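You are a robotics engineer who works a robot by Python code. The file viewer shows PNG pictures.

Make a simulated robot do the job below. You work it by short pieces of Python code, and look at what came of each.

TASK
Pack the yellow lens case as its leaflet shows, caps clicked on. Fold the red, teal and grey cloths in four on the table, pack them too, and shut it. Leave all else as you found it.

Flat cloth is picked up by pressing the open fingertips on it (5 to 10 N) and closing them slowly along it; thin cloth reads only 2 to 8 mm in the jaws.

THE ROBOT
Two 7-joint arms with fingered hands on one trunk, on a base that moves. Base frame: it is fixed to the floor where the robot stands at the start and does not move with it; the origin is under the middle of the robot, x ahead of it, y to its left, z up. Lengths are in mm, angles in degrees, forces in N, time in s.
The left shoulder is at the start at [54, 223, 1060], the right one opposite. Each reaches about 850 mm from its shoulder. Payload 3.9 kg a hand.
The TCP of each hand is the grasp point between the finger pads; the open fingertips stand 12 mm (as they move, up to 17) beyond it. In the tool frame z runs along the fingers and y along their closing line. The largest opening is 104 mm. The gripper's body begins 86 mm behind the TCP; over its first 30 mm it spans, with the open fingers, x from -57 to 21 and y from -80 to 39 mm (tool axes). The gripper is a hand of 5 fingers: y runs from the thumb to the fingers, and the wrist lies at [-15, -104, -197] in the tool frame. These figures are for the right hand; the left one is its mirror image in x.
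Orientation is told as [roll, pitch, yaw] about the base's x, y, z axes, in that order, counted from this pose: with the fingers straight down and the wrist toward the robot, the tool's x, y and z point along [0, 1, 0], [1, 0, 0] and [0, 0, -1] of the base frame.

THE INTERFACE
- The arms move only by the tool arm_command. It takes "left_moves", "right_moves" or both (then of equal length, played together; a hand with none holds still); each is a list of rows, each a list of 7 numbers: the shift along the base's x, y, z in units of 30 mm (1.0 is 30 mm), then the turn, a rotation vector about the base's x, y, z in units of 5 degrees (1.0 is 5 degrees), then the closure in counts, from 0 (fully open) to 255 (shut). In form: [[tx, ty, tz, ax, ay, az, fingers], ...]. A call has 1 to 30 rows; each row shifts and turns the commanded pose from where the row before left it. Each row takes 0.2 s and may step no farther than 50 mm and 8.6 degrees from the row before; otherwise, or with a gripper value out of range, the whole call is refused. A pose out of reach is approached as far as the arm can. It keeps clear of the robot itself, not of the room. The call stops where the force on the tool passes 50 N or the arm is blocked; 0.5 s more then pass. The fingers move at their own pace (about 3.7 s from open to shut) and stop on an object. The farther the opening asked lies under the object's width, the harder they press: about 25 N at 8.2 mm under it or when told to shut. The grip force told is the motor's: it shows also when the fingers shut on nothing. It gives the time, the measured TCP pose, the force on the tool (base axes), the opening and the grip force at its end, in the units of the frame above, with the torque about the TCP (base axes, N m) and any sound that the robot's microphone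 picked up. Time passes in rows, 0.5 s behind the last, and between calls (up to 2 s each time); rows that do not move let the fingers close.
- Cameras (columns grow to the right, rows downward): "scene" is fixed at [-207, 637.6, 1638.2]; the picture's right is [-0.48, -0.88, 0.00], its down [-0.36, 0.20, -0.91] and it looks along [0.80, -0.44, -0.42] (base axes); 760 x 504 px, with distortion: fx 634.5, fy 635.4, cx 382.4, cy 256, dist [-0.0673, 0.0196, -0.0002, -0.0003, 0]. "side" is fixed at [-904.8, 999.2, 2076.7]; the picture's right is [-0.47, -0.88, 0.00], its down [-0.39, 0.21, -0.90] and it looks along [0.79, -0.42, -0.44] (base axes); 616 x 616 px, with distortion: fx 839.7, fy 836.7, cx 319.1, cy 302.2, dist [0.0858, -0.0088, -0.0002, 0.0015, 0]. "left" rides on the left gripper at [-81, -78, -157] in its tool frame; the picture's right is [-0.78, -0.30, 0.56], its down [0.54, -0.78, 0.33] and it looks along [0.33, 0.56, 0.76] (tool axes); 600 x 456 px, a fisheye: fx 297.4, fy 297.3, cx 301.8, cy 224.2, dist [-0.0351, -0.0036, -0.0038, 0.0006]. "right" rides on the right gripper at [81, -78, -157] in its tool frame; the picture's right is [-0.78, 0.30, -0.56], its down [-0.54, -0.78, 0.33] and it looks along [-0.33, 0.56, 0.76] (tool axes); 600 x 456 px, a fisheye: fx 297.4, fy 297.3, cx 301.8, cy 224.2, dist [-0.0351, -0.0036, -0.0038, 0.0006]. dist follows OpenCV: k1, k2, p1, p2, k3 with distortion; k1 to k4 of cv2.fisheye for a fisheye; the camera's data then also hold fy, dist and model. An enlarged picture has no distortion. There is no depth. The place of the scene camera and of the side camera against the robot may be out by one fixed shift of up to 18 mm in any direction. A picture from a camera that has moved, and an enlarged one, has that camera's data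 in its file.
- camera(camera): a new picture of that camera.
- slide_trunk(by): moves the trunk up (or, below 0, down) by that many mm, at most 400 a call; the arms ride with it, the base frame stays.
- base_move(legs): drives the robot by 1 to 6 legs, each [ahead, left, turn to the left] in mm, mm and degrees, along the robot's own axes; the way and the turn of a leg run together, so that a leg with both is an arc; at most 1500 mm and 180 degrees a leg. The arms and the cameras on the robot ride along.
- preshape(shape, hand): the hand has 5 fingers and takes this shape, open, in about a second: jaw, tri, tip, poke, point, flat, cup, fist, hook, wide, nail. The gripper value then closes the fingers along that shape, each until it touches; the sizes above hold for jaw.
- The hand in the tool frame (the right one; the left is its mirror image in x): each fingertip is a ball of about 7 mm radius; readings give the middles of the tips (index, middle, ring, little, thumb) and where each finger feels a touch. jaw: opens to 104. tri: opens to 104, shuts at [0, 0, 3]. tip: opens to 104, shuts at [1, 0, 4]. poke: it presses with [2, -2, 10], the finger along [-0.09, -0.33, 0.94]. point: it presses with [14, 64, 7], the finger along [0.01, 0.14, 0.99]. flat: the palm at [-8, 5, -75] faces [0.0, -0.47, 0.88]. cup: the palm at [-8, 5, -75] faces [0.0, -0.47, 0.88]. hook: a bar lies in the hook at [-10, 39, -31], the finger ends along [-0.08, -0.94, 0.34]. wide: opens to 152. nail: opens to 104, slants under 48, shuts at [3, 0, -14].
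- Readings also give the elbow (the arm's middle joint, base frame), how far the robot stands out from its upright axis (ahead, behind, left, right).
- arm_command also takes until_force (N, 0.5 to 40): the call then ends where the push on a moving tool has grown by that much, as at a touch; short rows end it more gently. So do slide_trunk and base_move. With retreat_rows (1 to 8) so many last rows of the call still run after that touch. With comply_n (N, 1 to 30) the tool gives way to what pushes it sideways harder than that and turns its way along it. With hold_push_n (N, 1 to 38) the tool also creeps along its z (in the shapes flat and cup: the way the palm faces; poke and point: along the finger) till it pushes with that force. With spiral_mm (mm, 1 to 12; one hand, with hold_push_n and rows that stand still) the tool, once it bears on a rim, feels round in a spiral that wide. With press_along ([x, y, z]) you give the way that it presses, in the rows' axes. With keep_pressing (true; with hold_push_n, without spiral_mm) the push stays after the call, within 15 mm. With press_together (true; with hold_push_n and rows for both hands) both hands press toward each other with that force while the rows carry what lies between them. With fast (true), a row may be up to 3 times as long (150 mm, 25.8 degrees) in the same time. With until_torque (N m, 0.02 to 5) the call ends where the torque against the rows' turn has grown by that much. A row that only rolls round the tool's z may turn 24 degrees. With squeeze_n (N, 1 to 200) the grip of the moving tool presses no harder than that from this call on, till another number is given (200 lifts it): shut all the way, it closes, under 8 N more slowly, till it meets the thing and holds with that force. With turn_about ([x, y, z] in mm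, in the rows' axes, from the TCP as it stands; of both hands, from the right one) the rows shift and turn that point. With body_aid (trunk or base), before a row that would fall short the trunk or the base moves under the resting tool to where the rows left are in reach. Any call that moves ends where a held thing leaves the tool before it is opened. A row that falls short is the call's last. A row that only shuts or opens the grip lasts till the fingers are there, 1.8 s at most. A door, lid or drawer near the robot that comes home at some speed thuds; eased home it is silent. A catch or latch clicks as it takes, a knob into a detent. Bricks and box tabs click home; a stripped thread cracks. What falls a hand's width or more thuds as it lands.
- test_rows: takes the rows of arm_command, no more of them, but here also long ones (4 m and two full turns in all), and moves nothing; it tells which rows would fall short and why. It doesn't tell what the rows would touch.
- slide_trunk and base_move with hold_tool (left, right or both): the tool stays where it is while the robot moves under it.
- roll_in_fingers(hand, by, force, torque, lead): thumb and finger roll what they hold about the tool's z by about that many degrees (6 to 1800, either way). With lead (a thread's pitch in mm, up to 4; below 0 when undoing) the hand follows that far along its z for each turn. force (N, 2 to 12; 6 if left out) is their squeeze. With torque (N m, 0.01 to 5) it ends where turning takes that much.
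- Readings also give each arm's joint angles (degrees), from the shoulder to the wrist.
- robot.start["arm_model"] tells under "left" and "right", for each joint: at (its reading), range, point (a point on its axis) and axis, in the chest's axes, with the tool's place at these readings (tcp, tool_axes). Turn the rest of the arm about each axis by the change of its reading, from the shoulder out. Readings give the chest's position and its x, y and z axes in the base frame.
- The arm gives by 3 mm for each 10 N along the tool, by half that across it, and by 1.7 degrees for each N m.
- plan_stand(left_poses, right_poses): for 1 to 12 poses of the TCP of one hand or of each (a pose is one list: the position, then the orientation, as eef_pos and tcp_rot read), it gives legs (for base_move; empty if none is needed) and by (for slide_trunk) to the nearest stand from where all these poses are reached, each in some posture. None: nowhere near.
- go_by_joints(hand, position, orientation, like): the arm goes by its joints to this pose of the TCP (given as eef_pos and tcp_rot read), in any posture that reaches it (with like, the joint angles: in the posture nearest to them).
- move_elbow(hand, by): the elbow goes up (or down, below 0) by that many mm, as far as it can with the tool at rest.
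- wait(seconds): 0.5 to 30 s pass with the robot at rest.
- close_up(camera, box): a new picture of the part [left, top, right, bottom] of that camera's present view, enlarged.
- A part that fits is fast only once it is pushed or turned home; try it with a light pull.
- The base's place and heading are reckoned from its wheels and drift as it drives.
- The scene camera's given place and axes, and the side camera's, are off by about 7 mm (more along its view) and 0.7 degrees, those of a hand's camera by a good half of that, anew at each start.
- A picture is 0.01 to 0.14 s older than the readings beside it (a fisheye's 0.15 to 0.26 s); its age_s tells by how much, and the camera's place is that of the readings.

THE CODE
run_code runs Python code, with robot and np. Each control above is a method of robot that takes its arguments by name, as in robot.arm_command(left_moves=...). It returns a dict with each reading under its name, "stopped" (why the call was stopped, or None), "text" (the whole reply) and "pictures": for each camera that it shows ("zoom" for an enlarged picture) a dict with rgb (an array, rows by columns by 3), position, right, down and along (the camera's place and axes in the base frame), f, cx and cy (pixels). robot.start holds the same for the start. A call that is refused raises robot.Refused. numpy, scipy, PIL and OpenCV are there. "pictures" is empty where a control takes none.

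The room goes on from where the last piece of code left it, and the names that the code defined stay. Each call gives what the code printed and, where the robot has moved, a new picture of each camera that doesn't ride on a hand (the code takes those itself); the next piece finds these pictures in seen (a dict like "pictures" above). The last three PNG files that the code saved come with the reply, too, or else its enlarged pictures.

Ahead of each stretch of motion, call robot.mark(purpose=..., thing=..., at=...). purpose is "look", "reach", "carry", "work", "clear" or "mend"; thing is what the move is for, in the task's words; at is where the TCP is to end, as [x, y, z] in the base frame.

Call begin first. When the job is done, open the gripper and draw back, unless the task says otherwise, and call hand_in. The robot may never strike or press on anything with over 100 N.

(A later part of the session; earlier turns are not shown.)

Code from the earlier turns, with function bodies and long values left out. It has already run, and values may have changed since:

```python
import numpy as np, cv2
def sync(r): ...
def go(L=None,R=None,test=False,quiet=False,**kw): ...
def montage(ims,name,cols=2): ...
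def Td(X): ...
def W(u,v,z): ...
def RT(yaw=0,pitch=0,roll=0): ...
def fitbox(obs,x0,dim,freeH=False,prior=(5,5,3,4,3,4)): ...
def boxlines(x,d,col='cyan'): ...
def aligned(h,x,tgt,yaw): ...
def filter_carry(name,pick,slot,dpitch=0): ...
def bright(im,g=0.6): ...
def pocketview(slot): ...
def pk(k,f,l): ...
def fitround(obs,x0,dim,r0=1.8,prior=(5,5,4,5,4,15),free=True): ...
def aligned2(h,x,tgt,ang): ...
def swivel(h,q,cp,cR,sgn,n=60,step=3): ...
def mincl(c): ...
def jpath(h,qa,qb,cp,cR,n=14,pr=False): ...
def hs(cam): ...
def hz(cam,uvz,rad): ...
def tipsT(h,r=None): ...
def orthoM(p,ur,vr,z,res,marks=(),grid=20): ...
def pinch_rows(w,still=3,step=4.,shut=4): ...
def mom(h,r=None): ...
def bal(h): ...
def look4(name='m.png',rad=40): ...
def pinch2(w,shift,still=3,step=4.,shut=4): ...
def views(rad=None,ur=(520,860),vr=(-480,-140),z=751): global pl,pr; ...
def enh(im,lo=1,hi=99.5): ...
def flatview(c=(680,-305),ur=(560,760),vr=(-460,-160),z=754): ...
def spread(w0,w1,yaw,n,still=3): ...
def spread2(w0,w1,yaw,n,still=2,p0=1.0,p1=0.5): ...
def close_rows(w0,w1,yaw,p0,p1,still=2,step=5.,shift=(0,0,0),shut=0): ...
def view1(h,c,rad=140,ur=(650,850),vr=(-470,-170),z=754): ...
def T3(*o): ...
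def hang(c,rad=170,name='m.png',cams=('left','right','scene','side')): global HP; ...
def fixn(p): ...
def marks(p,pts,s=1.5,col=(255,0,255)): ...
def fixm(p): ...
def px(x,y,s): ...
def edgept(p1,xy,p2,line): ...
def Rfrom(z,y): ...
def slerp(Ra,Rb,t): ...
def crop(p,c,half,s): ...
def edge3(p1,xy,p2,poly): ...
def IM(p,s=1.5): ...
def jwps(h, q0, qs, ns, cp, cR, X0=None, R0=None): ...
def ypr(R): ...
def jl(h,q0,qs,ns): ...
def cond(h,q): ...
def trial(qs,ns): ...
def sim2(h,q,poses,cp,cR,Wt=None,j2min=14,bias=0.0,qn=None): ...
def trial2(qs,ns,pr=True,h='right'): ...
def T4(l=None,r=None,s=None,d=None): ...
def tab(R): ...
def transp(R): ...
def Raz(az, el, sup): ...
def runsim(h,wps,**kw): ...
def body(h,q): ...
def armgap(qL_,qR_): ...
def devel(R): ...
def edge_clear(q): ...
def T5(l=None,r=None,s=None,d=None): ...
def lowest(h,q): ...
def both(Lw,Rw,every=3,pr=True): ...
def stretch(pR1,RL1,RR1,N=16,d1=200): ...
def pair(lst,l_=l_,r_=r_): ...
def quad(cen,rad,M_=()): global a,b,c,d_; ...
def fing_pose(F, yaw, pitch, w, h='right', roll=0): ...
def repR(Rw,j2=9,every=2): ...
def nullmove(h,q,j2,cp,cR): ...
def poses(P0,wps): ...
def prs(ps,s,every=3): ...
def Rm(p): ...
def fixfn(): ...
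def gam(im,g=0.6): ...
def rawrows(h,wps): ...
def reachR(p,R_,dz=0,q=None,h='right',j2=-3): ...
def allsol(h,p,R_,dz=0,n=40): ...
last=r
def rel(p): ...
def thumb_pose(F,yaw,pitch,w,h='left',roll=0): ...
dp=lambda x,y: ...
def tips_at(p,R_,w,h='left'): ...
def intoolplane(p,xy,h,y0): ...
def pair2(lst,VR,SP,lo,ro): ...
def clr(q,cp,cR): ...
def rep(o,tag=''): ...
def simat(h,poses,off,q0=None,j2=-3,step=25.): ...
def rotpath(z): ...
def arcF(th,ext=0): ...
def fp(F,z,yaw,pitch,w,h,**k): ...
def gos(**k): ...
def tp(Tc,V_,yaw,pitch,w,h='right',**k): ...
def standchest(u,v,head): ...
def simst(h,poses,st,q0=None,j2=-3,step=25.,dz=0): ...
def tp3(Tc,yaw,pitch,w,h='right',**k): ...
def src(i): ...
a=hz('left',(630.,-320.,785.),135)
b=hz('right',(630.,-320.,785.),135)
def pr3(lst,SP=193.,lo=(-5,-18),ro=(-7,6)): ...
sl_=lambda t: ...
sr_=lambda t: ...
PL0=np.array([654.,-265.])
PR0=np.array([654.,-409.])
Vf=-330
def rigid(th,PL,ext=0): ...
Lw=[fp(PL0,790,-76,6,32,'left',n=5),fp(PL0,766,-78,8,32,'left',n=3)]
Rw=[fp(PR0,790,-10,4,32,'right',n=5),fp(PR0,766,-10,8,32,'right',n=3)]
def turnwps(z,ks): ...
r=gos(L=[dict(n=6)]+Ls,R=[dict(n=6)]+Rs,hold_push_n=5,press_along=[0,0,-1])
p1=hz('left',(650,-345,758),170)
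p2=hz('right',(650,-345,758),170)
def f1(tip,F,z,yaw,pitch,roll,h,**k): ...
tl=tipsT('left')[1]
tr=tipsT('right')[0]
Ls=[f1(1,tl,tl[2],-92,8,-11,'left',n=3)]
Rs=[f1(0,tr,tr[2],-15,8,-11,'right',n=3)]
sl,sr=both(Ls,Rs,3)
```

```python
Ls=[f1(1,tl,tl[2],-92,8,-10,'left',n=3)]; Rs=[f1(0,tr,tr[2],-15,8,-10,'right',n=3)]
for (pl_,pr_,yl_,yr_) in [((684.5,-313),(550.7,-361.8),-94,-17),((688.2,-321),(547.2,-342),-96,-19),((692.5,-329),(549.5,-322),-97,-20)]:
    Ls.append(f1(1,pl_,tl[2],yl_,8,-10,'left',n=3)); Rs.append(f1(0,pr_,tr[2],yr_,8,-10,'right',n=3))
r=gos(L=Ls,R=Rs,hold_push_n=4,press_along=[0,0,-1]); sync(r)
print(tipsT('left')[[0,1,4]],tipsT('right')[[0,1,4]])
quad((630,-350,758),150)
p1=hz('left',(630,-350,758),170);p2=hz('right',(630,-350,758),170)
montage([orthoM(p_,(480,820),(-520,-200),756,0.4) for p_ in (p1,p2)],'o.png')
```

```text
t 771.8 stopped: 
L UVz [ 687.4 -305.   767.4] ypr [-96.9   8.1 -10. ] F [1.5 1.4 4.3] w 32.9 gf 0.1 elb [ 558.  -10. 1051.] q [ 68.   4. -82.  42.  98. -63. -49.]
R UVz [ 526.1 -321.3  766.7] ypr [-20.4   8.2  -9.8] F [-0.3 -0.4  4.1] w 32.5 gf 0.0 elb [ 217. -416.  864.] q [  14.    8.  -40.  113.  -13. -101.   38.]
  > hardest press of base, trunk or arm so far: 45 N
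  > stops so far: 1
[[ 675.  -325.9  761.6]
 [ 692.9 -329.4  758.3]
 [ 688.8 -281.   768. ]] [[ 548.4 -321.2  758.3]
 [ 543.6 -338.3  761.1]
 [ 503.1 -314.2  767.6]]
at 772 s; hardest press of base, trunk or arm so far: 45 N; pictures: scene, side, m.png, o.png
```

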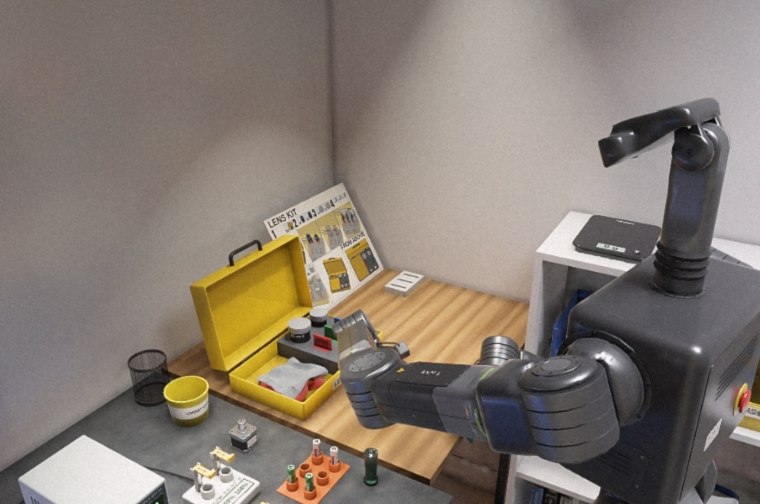

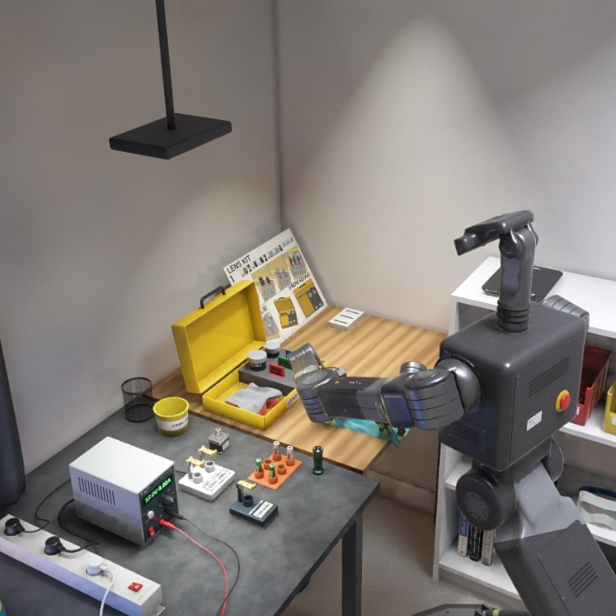

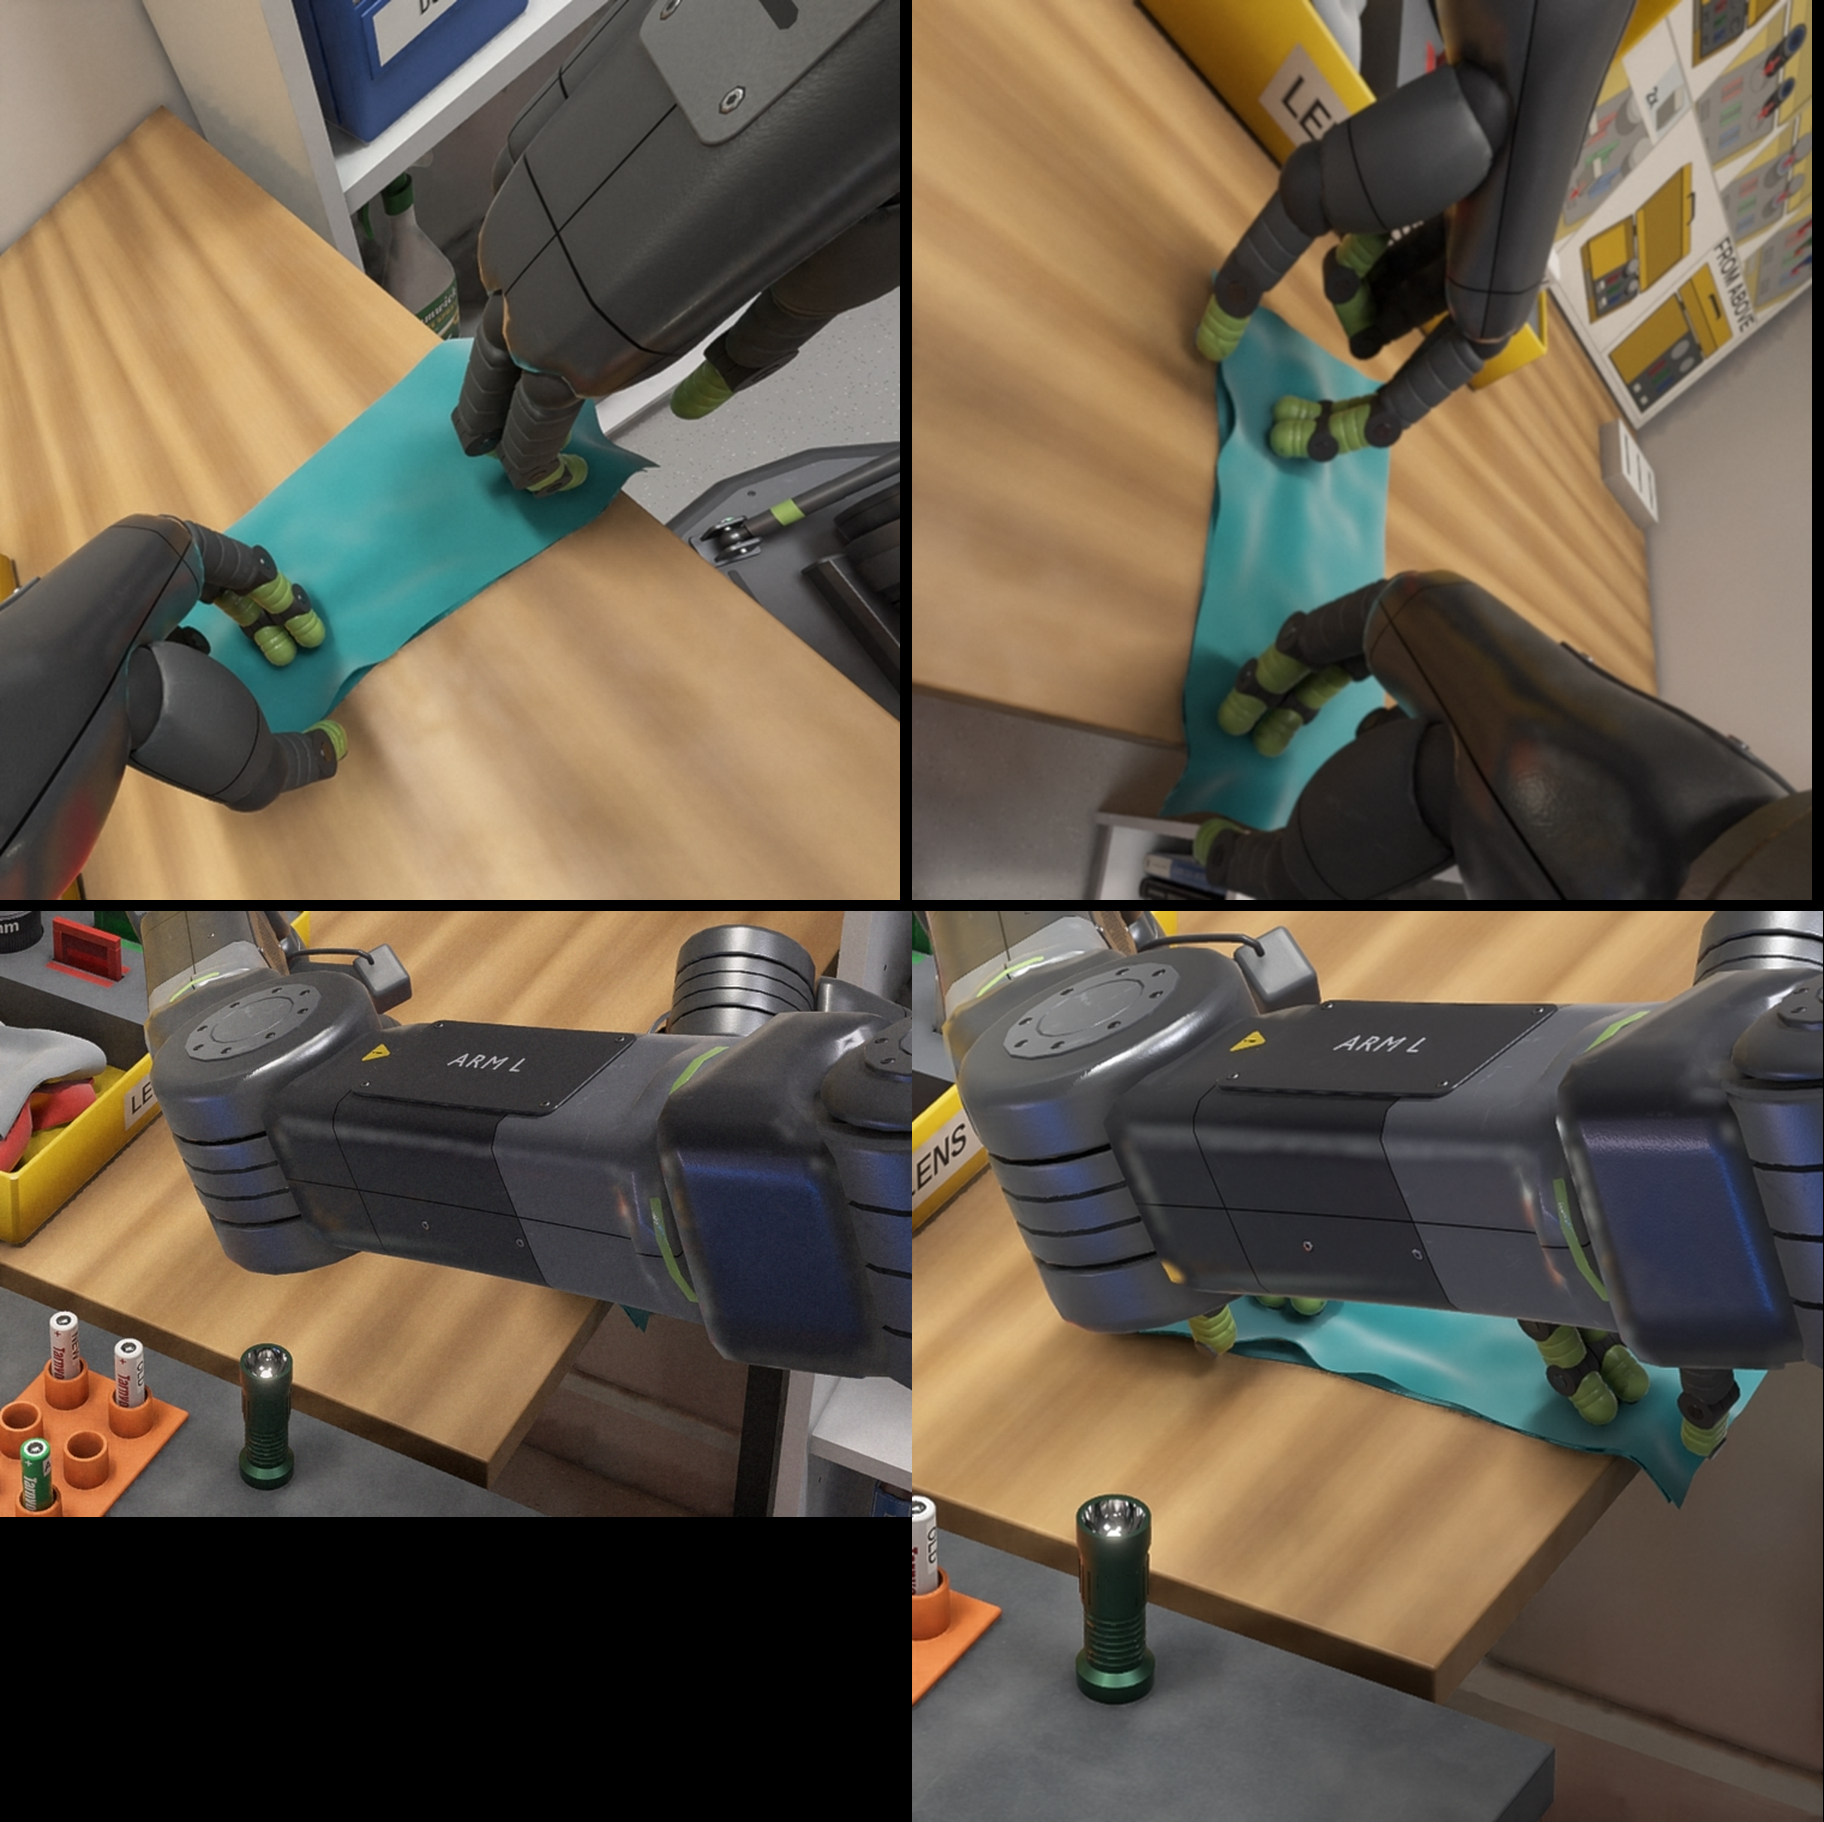

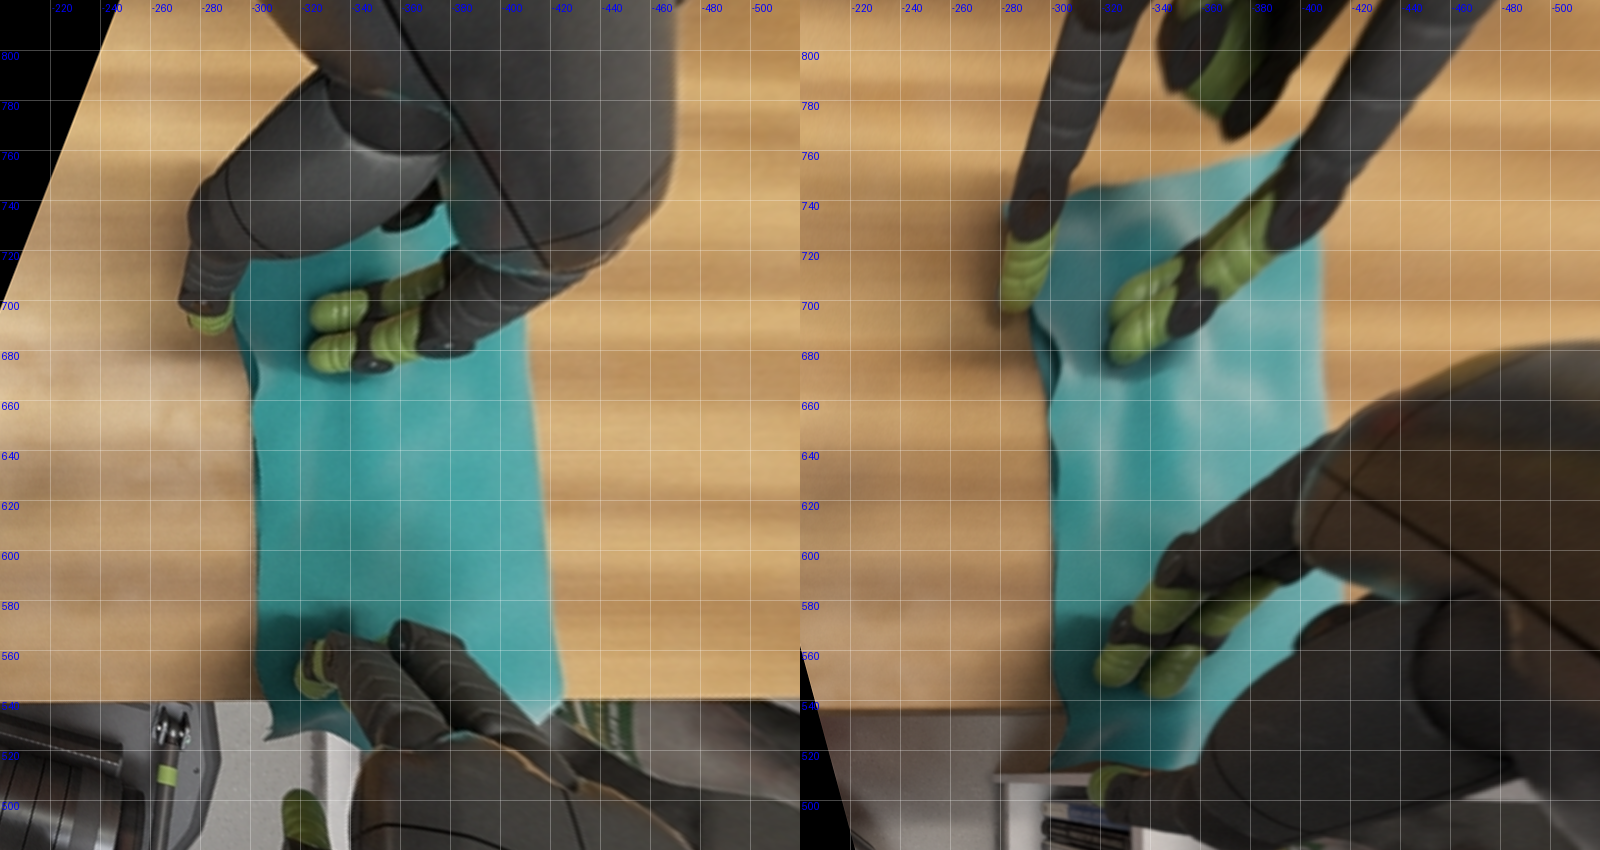

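```python
tl=tipsT('left')[1]; tr=tipsT('right')[0]
Ls=[f1(1,(692,-341),tl[2],-97,8,-8,'left',n=3)]; Rs=[f1(0,(546,-321),tr[2],-20,8,-10,'right',n=3)]
Lu=[fp((684,-335),785,-95,6,32,'left',n=3),dict(p=(700,-240,850),R=RT(-85,-10,0),n=5),dict(p=(670,-135,890),R=RT(-72,-18,0),n=4)]
Ru=[fp((543,-330),778,-16,5,32,'right',n=3),fp((540,-355),788,-4,-12,40,'right',n=5),fp((536,-364),786,2,-28,48,'right',n=4)]
_=both(Ls+Lu,Rs+Ru,3)
r=gos(L=Ls,R=Rs)
robot.mark(purpose='reach',thing='teal cloth',at=[float(x) for x in W(*Ru[-1]['p'])])
r=gos(L=Lu,R=Ru)
quad((630,-360,758),150)
p1=hz('left',(630,-360,758),170);p2=hz('right',(600,-360,758),150)
montage([orthoM(p_,(480,820),(-520,-200),755,0.4) for p_ in (p1,p2)],'o.png')
```

```text
2 L [ 686 -317  767] [ 68   2 -83  41  97 -61 -49] R [ 524 -321  767] [  13    9  -41  113  -13 -101   38] elbR [ 215 -418  864] d 163 86 shelf 157 err 0.00 0.00
5 L [ 683 -312  791] [ 70  11 -86  61  89 -53 -36] R [ 522 -321  784] [  9  12 -36 121  -5 -94  37] elbR [ 188 -435  863] d 162 83 shelf 140 err 0.00 0.00
8 L [ 693 -269  827] [ 68  26 -82  77  90 -46 -32] R [ 517 -339  785] [  3  21 -35 126  -5 -79  36] elbR [ 142 -472  871] d 195 139 shelf 103 err 0.00 0.00
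11 L [ 693 -214  860] [ 65  40 -78  92  89 -38 -26] R [ 511 -354  783] [ -4  29 -34 128  -9 -59  37] elbR [  94 -504  889] d 241 188 shelf 71 err 0.00 0.00
14 L [ 670 -135  890] [ 61  59 -76 110  82 -29 -14] R [ 507 -363  775] [-14  33 -30 124 -20 -36  43] elbR [  46 -508  904] d 303 251 shelf 67 err 0.00 0.00
t 773.0 stopped: 
L UVz [ 686.3 -316.8  766.9] ypr [-97.2   8.3  -8.2] F [1.6 1.  3.2] w 32.9 gf 0.0 elb [ 556.  -17. 1052.] q [ 68.   2. -83.  41.  97. -61. -49.]
R UVz [ 524.5 -320.9  767.6] ypr [-20.    8.2 -10. ] F [0.3 0.3 5.2] w 31.8 gf 0.0 elb [ 217. -417.  864.] q [  13.    9.  -41.  113.  -13. -102.   38.]
  > hardest press of base, trunk or arm so far: 45 N
  > stops so far: 1
t 776.6 stopped: 
L UVz [ 670.1 -135.2  888.6] ypr [-72.5 -17.7  -0.1] F [ 1.5  0.7 -0.1] w 32.9 gf 0.2 elb [ 495.  286. 1088.] q [ 61.  58. -76. 110.  83. -29. -14.]
R UVz [ 506.8 -361.3  774.9] ypr [  2.4 -27.9  -0.2] F [0.2 0.8 0.9] w 45.8 gf 0.1 elb [  49. -513.  908.] q [-13.  34. -31. 124. -20. -36.  44.]
  > hardest press of base, trunk or arm so far: 45 N
  > stops so far: 1
at 777 s; hardest press of base, trunk or arm so far: 45 N; pictures: scene, side, m.png, o.png
```

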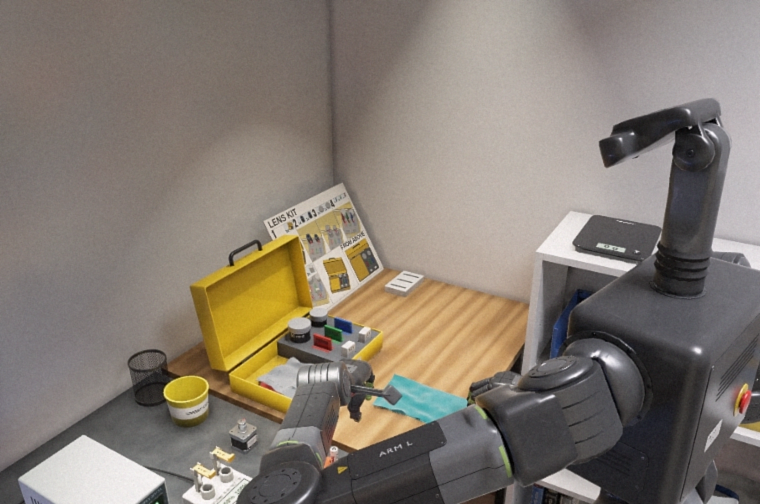

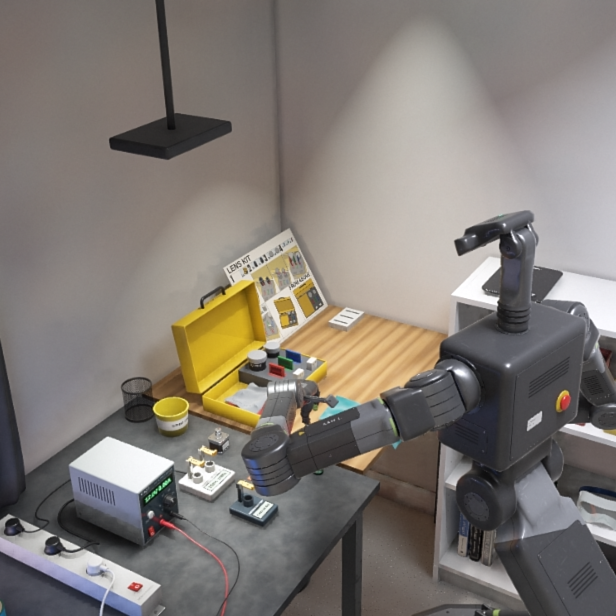

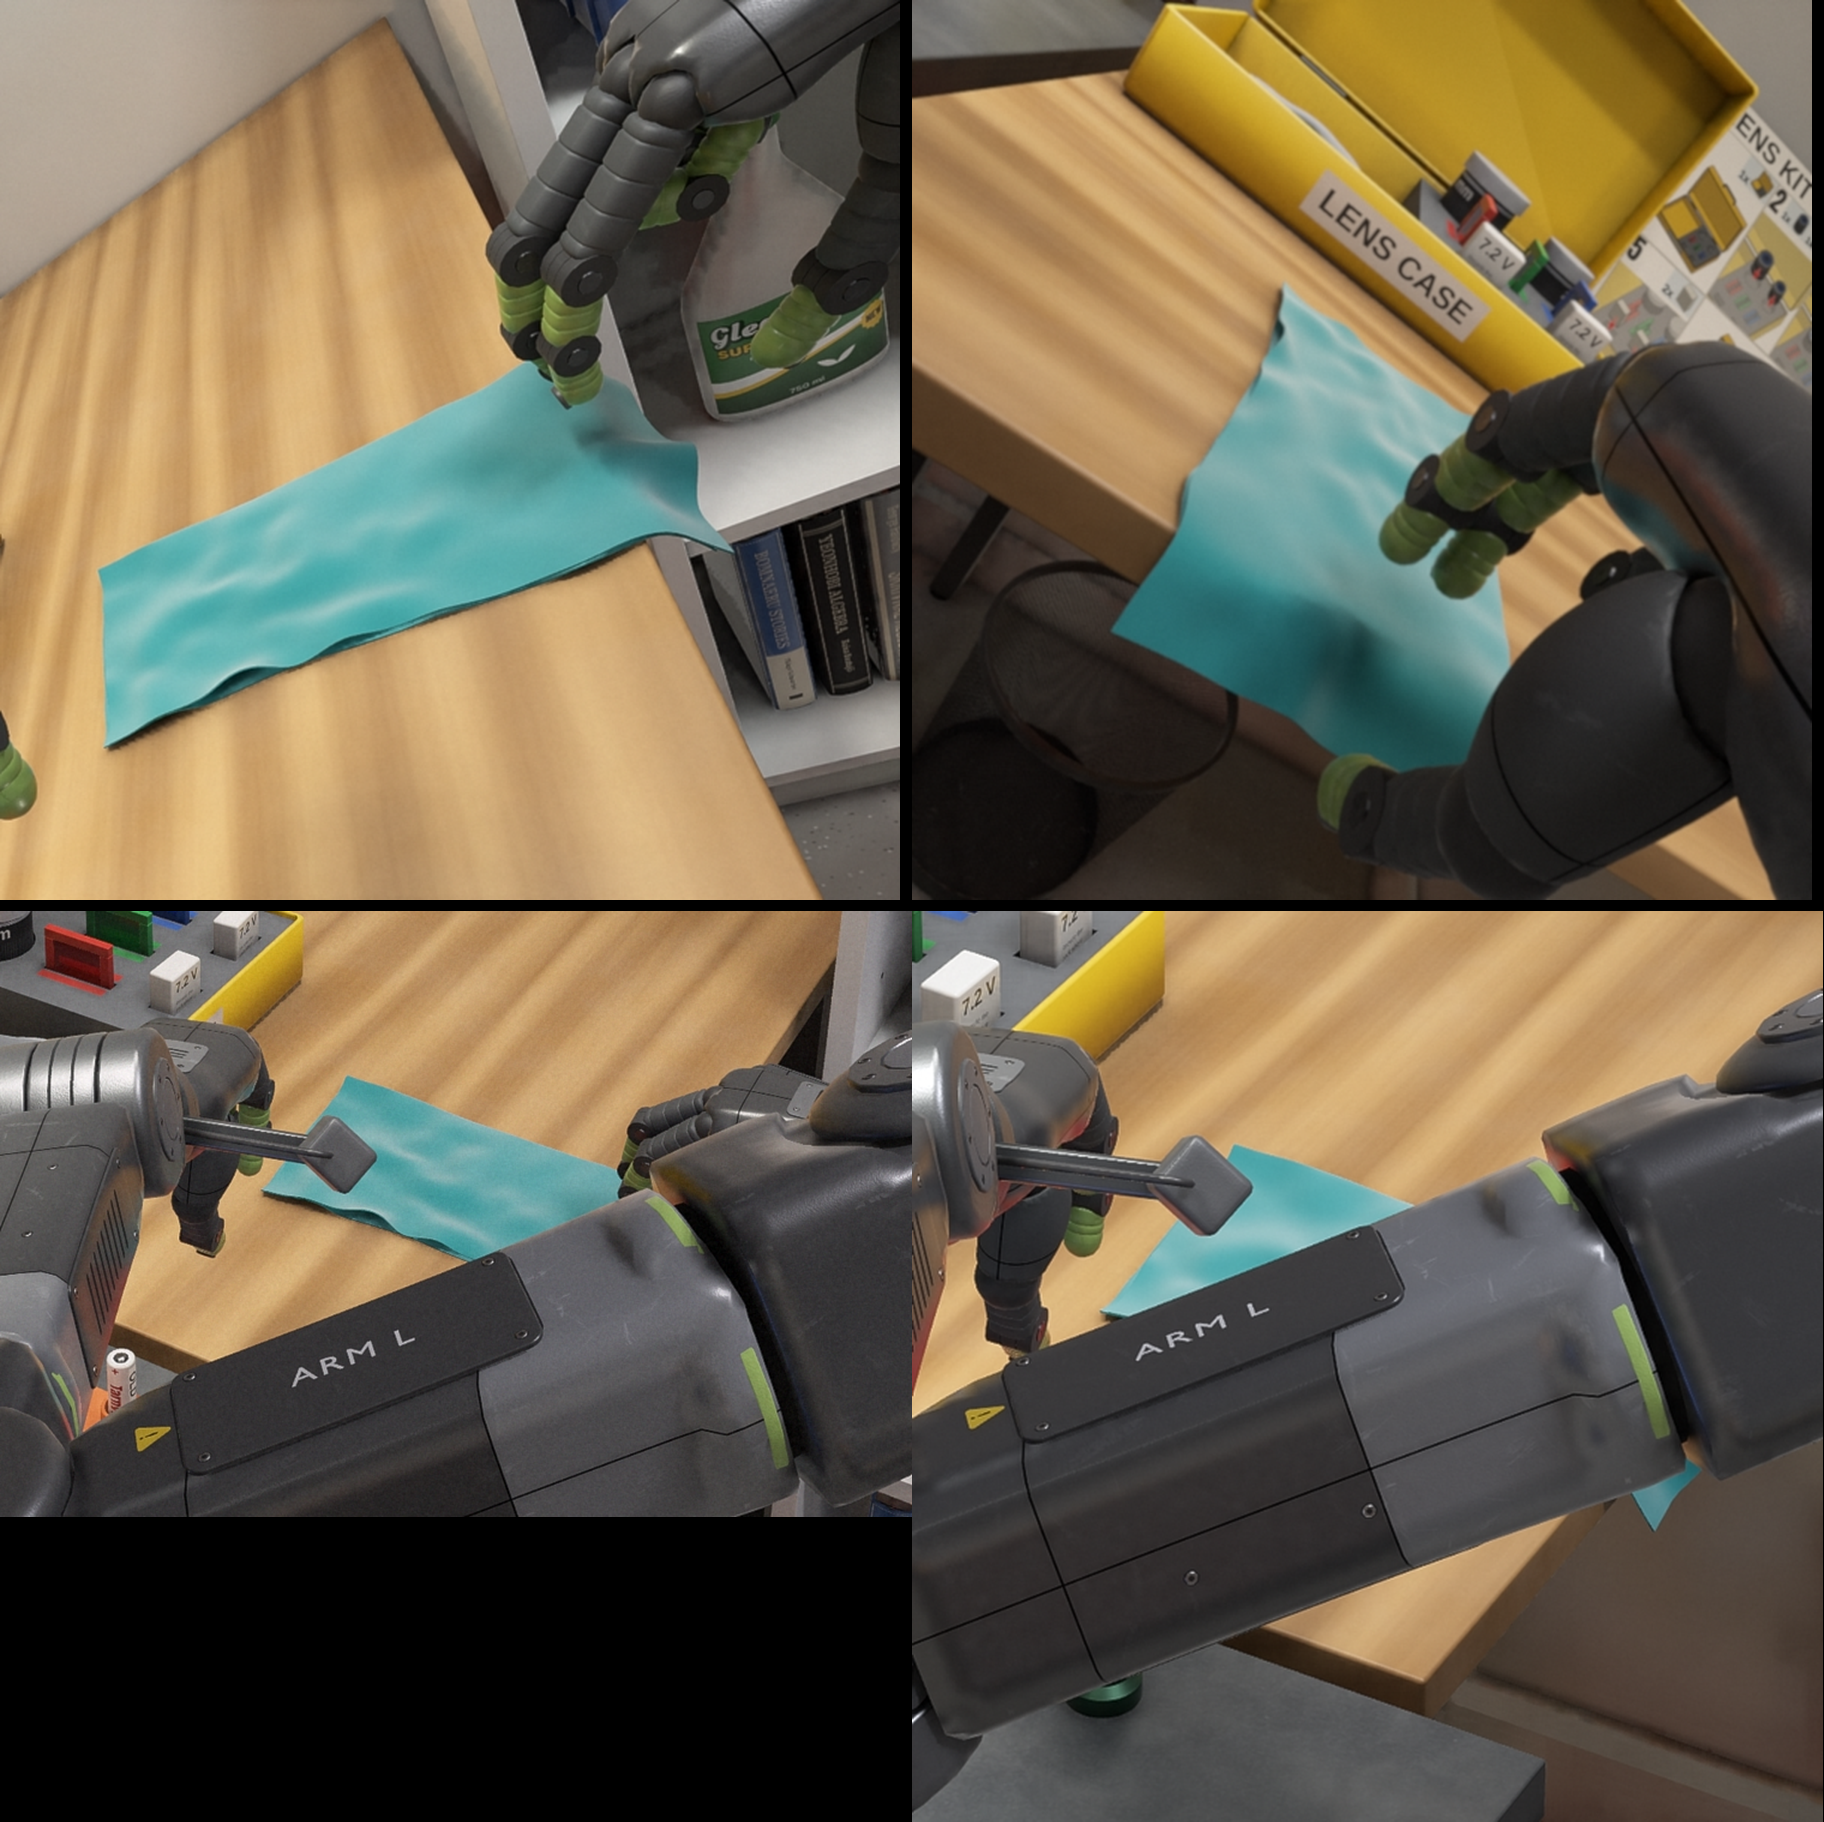

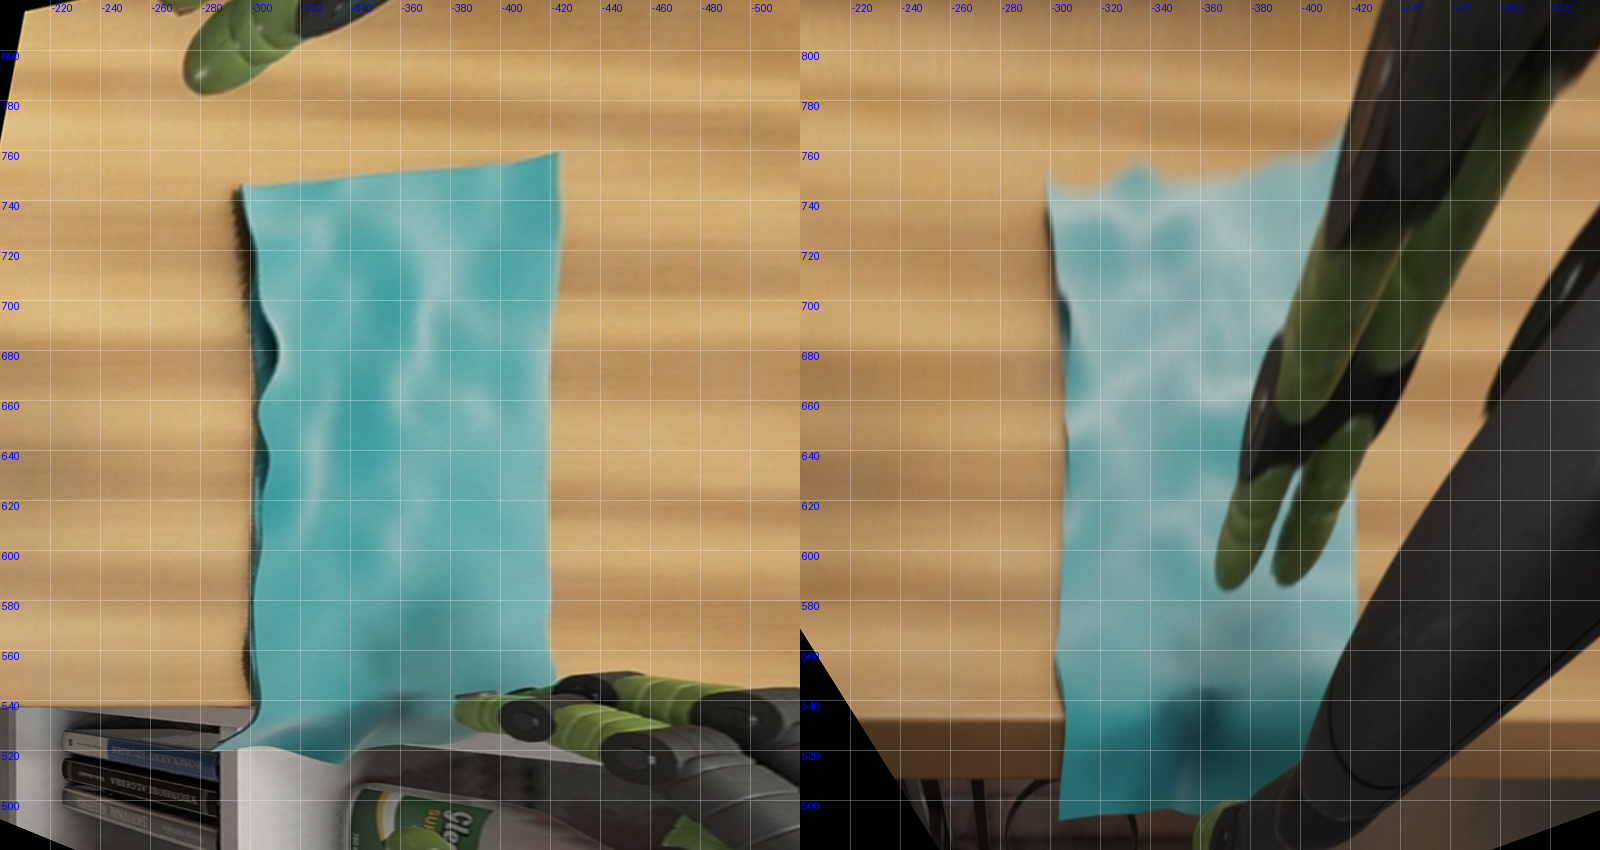

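```python
print('corner',T5(l=(735,552),r=(1112,632)))
polyL=[px(x,y,1.5) for x,y in [(735,552),(712,528),(700,505),(697,470),(697,445),(680,440),(660,432),(640,405),(620,380)]]
for q_ in [(1170,662),(1235,692),(1295,718),(1335,755)]:
    print(q_,edge3(b,px(q_[0]-912,q_[1],1.5),a,polyL))
print('farL',T5(l=(106,746),r=(1283,286),s=(263,1191)),'farR',T5(l=(100,570),s=(346,1077),d=(1234,1145)))
print(tipsT('right')[[0,1,4]])
quad((522,-360,742),70)
```

```text
corner (array([ 516.3, -306.5,  731.4]), [0.8, 0.8])
(1170, 662) (array([ 518.1, -323.1,  731.5]), 0.0)
(1235, 692) (array([ 515.5, -340. ,  736.4]), 0.0)
(1295, 718) (array([ 514.2, -356. ,  740.1]), 0.0)
(1335, 755) (array([ 517.7, -373.6,  733. ]), 0.0)
farL (array([ 743.2, -297.6,  753.6]), [2.6, 1.4, 3.2]) farR (array([ 744.1, -399.5,  769.9]), [1.8, 0.7, 1.2])
[[ 535.8 -350.9  786.3]
 [ 536.7 -369.1  786.4]
 [ 480.8 -363.3  756.8]]
at 777 s; hardest press of base, trunk or arm so far: 45 N; pictures: m.png
```

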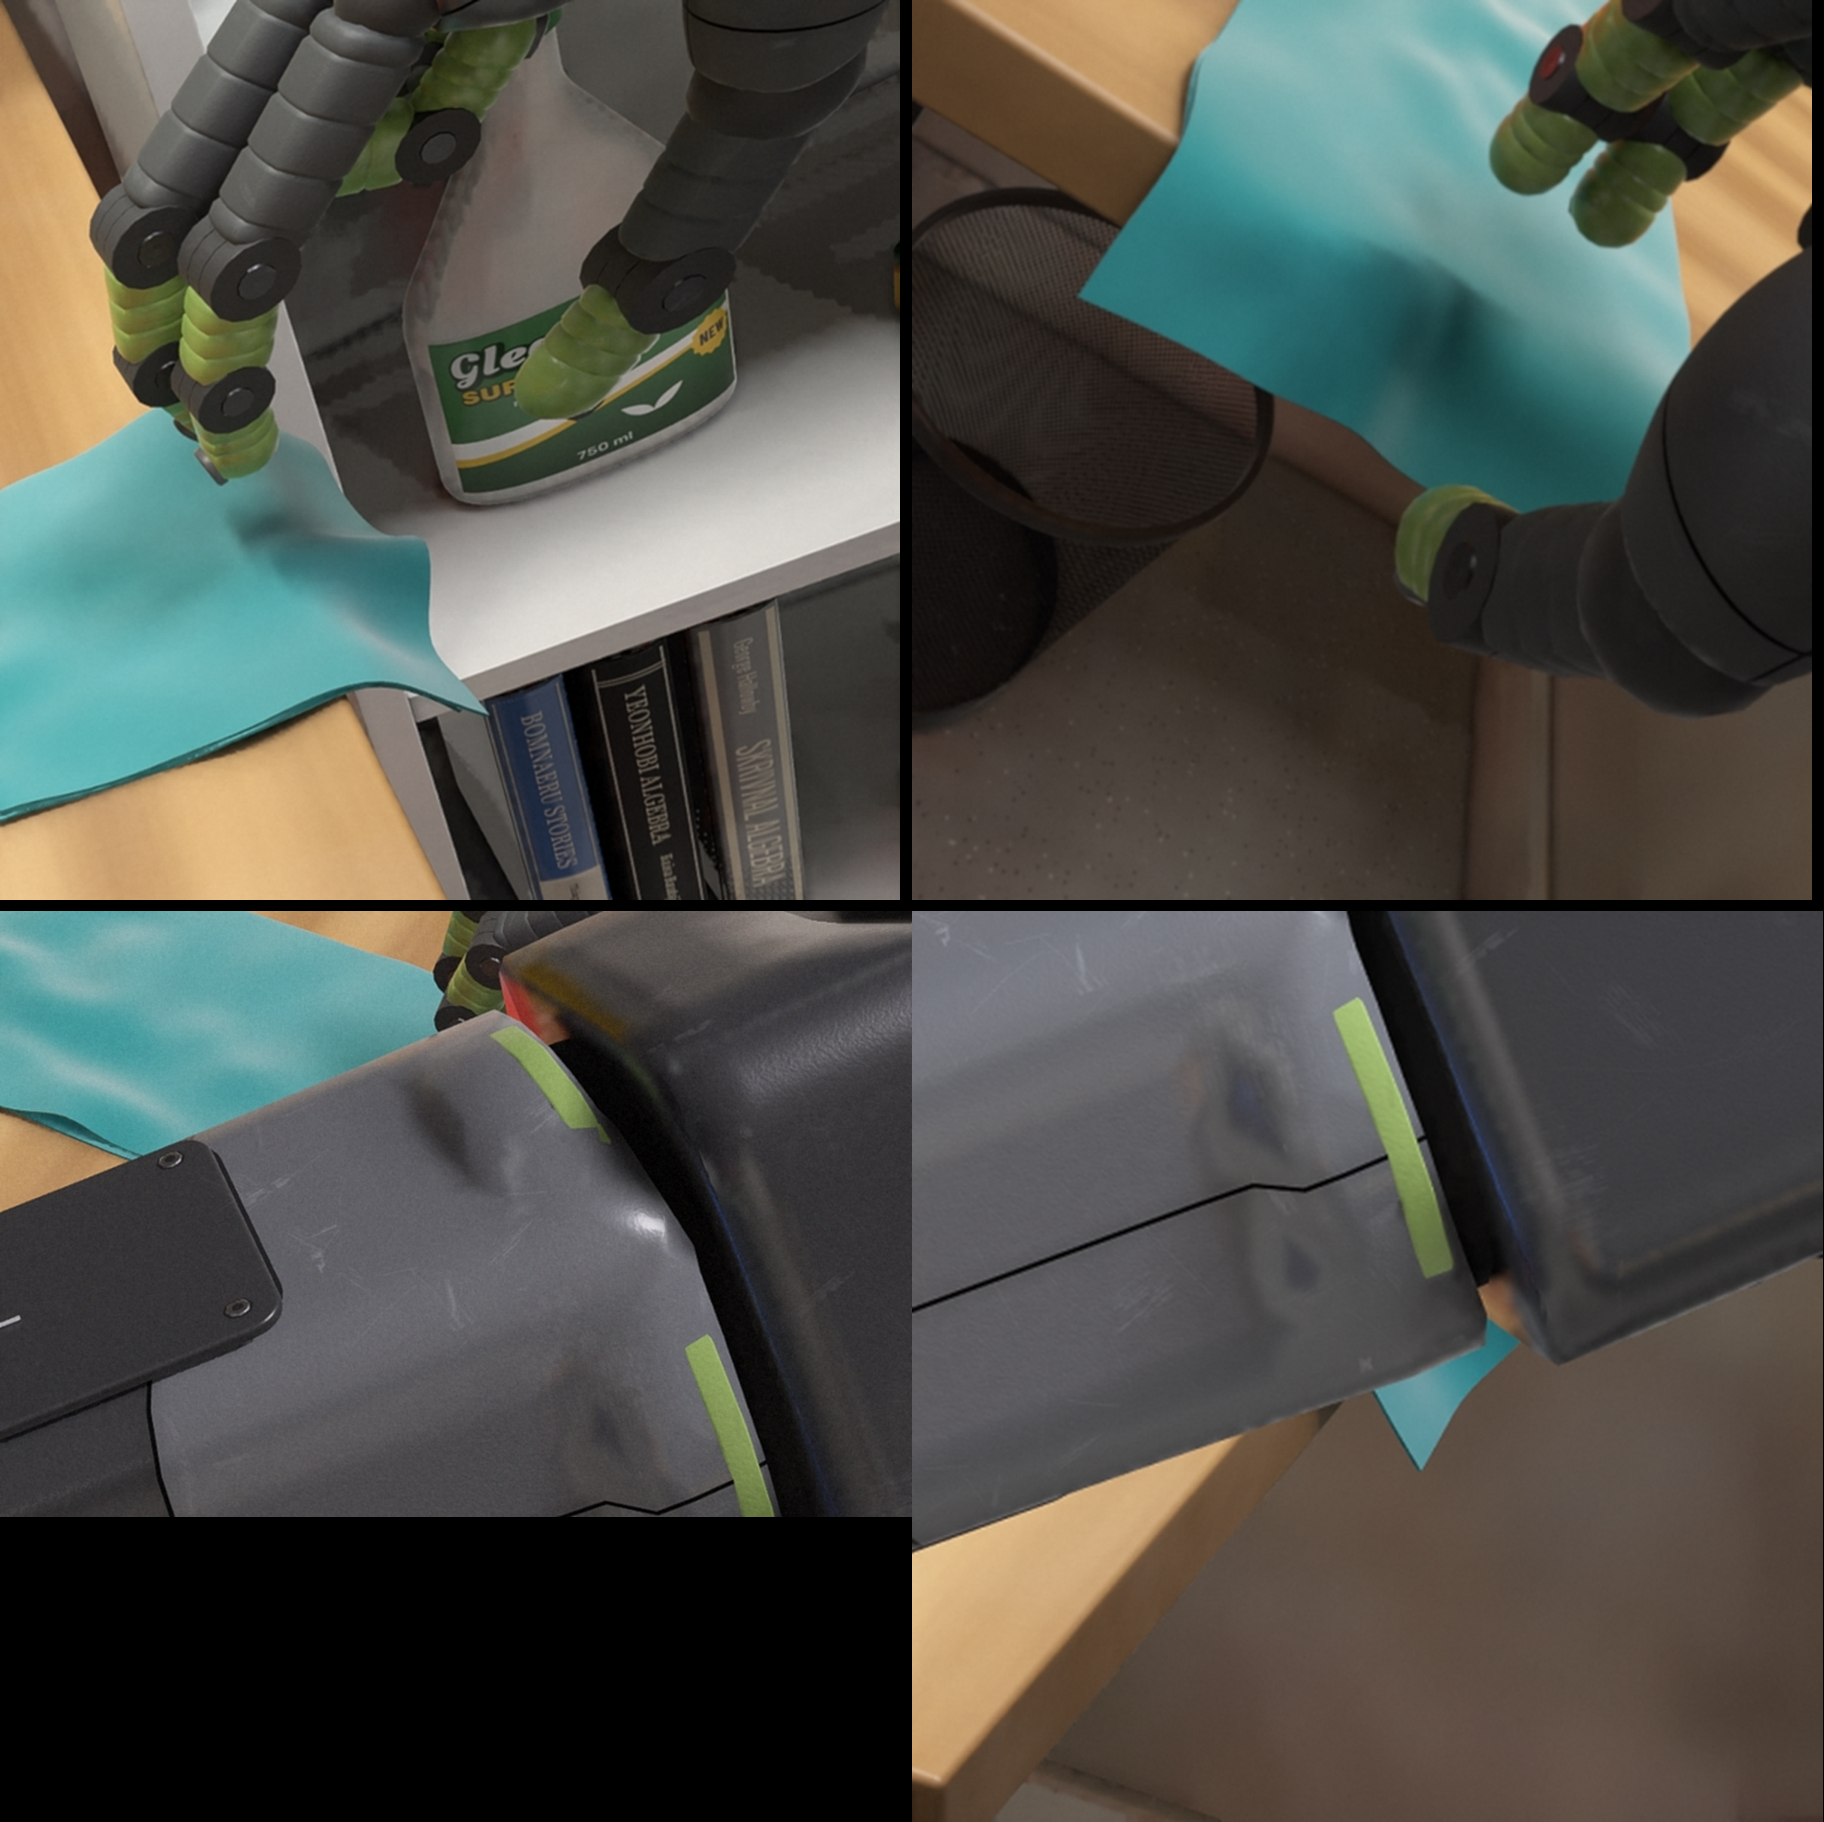

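```python
VG=-359; yg=2
Rw=[tp((490,735),VG-1,yg,-42,52,n=3),tp((501,719),VG,yg,-50,54,n=3),tp((518,718),VG,yg,-50,54,n=3)]
Rc=[tp((523,731),VG,yg,-50,34,n=4),tp((524,742),VG,yg,-50,16,n=4),tp((523,750.5),VG,yg,-50,0,n=4)]
Rc[-1]['g']=255
_=repR(Rw+Rc,j2=-3,every=4)
robot.mark(purpose='reach',thing='teal cloth',at=[float(x) for x in W(*Rc[-1]['p'])])
r=gos(R=Rw+Rc+[dict(n=2,g=255)],squeeze_n=8)
print(tipsT('right')[[0,1,4]],last['right_fingertips'])
quad((530,-360,755),70)
```

```text
3 [ 515 -359  755] q [-25  12 -14 111 -44   0  48] elb [   7 -391  885] shelf 184 err 0.00 gap 253
7 [ 532 -358  746] q [-23   3  -7 103 -46  13  44] elb [  25 -345  876] shelf 209 err 0.00 gap 249
11 [ 536 -358  750] q [-23   4  -8 104 -46  12  45] elb [  28 -349  875] shelf 209 err 0.00 gap 246
15 [ 533 -359  754] q [-24   5  -8 105 -46  11  45] elb [  23 -351  877] shelf 209 err 0.00 gap 246
19 [ 527 -359  757] q [-25   5  -8 106 -45  11  45] elb [  17 -352  879] shelf 208 err 0.00 gap 247
20 [ 525 -359  758] q [-25   5  -8 107 -45  11  45] elb [  16 -352  880] shelf 208 err 0.00 gap 248
t 781.6 stopped: 
R UVz [ 524.6 -356.7  759.1] ypr [  2.7 -50.   -0.5] F [-0.   0.4  3.9] w 0.0 gf 7.6 elb [  15. -351.  881.] q [-25.   5.  -8. 107. -48.  11.  47.]
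  > hardest press of base, trunk or arm so far: 45 N
  > stops so far: 1
[[ 527.5 -346.4  757.1]
 [ 530.6 -364.   757.7]
 [ 520.8 -356.8  748.3]] [[10.1, 0.6, 3.8], [-7.6, 2.6, 5.3], [-24.7, -6.7, -54.6], [-36.0, -7.7, -62.0], [0.1, -10.7, 4.0]]
at 786 s; hardest press of base, trunk or arm so far: 45 N; pictures: scene, side, m.png
```

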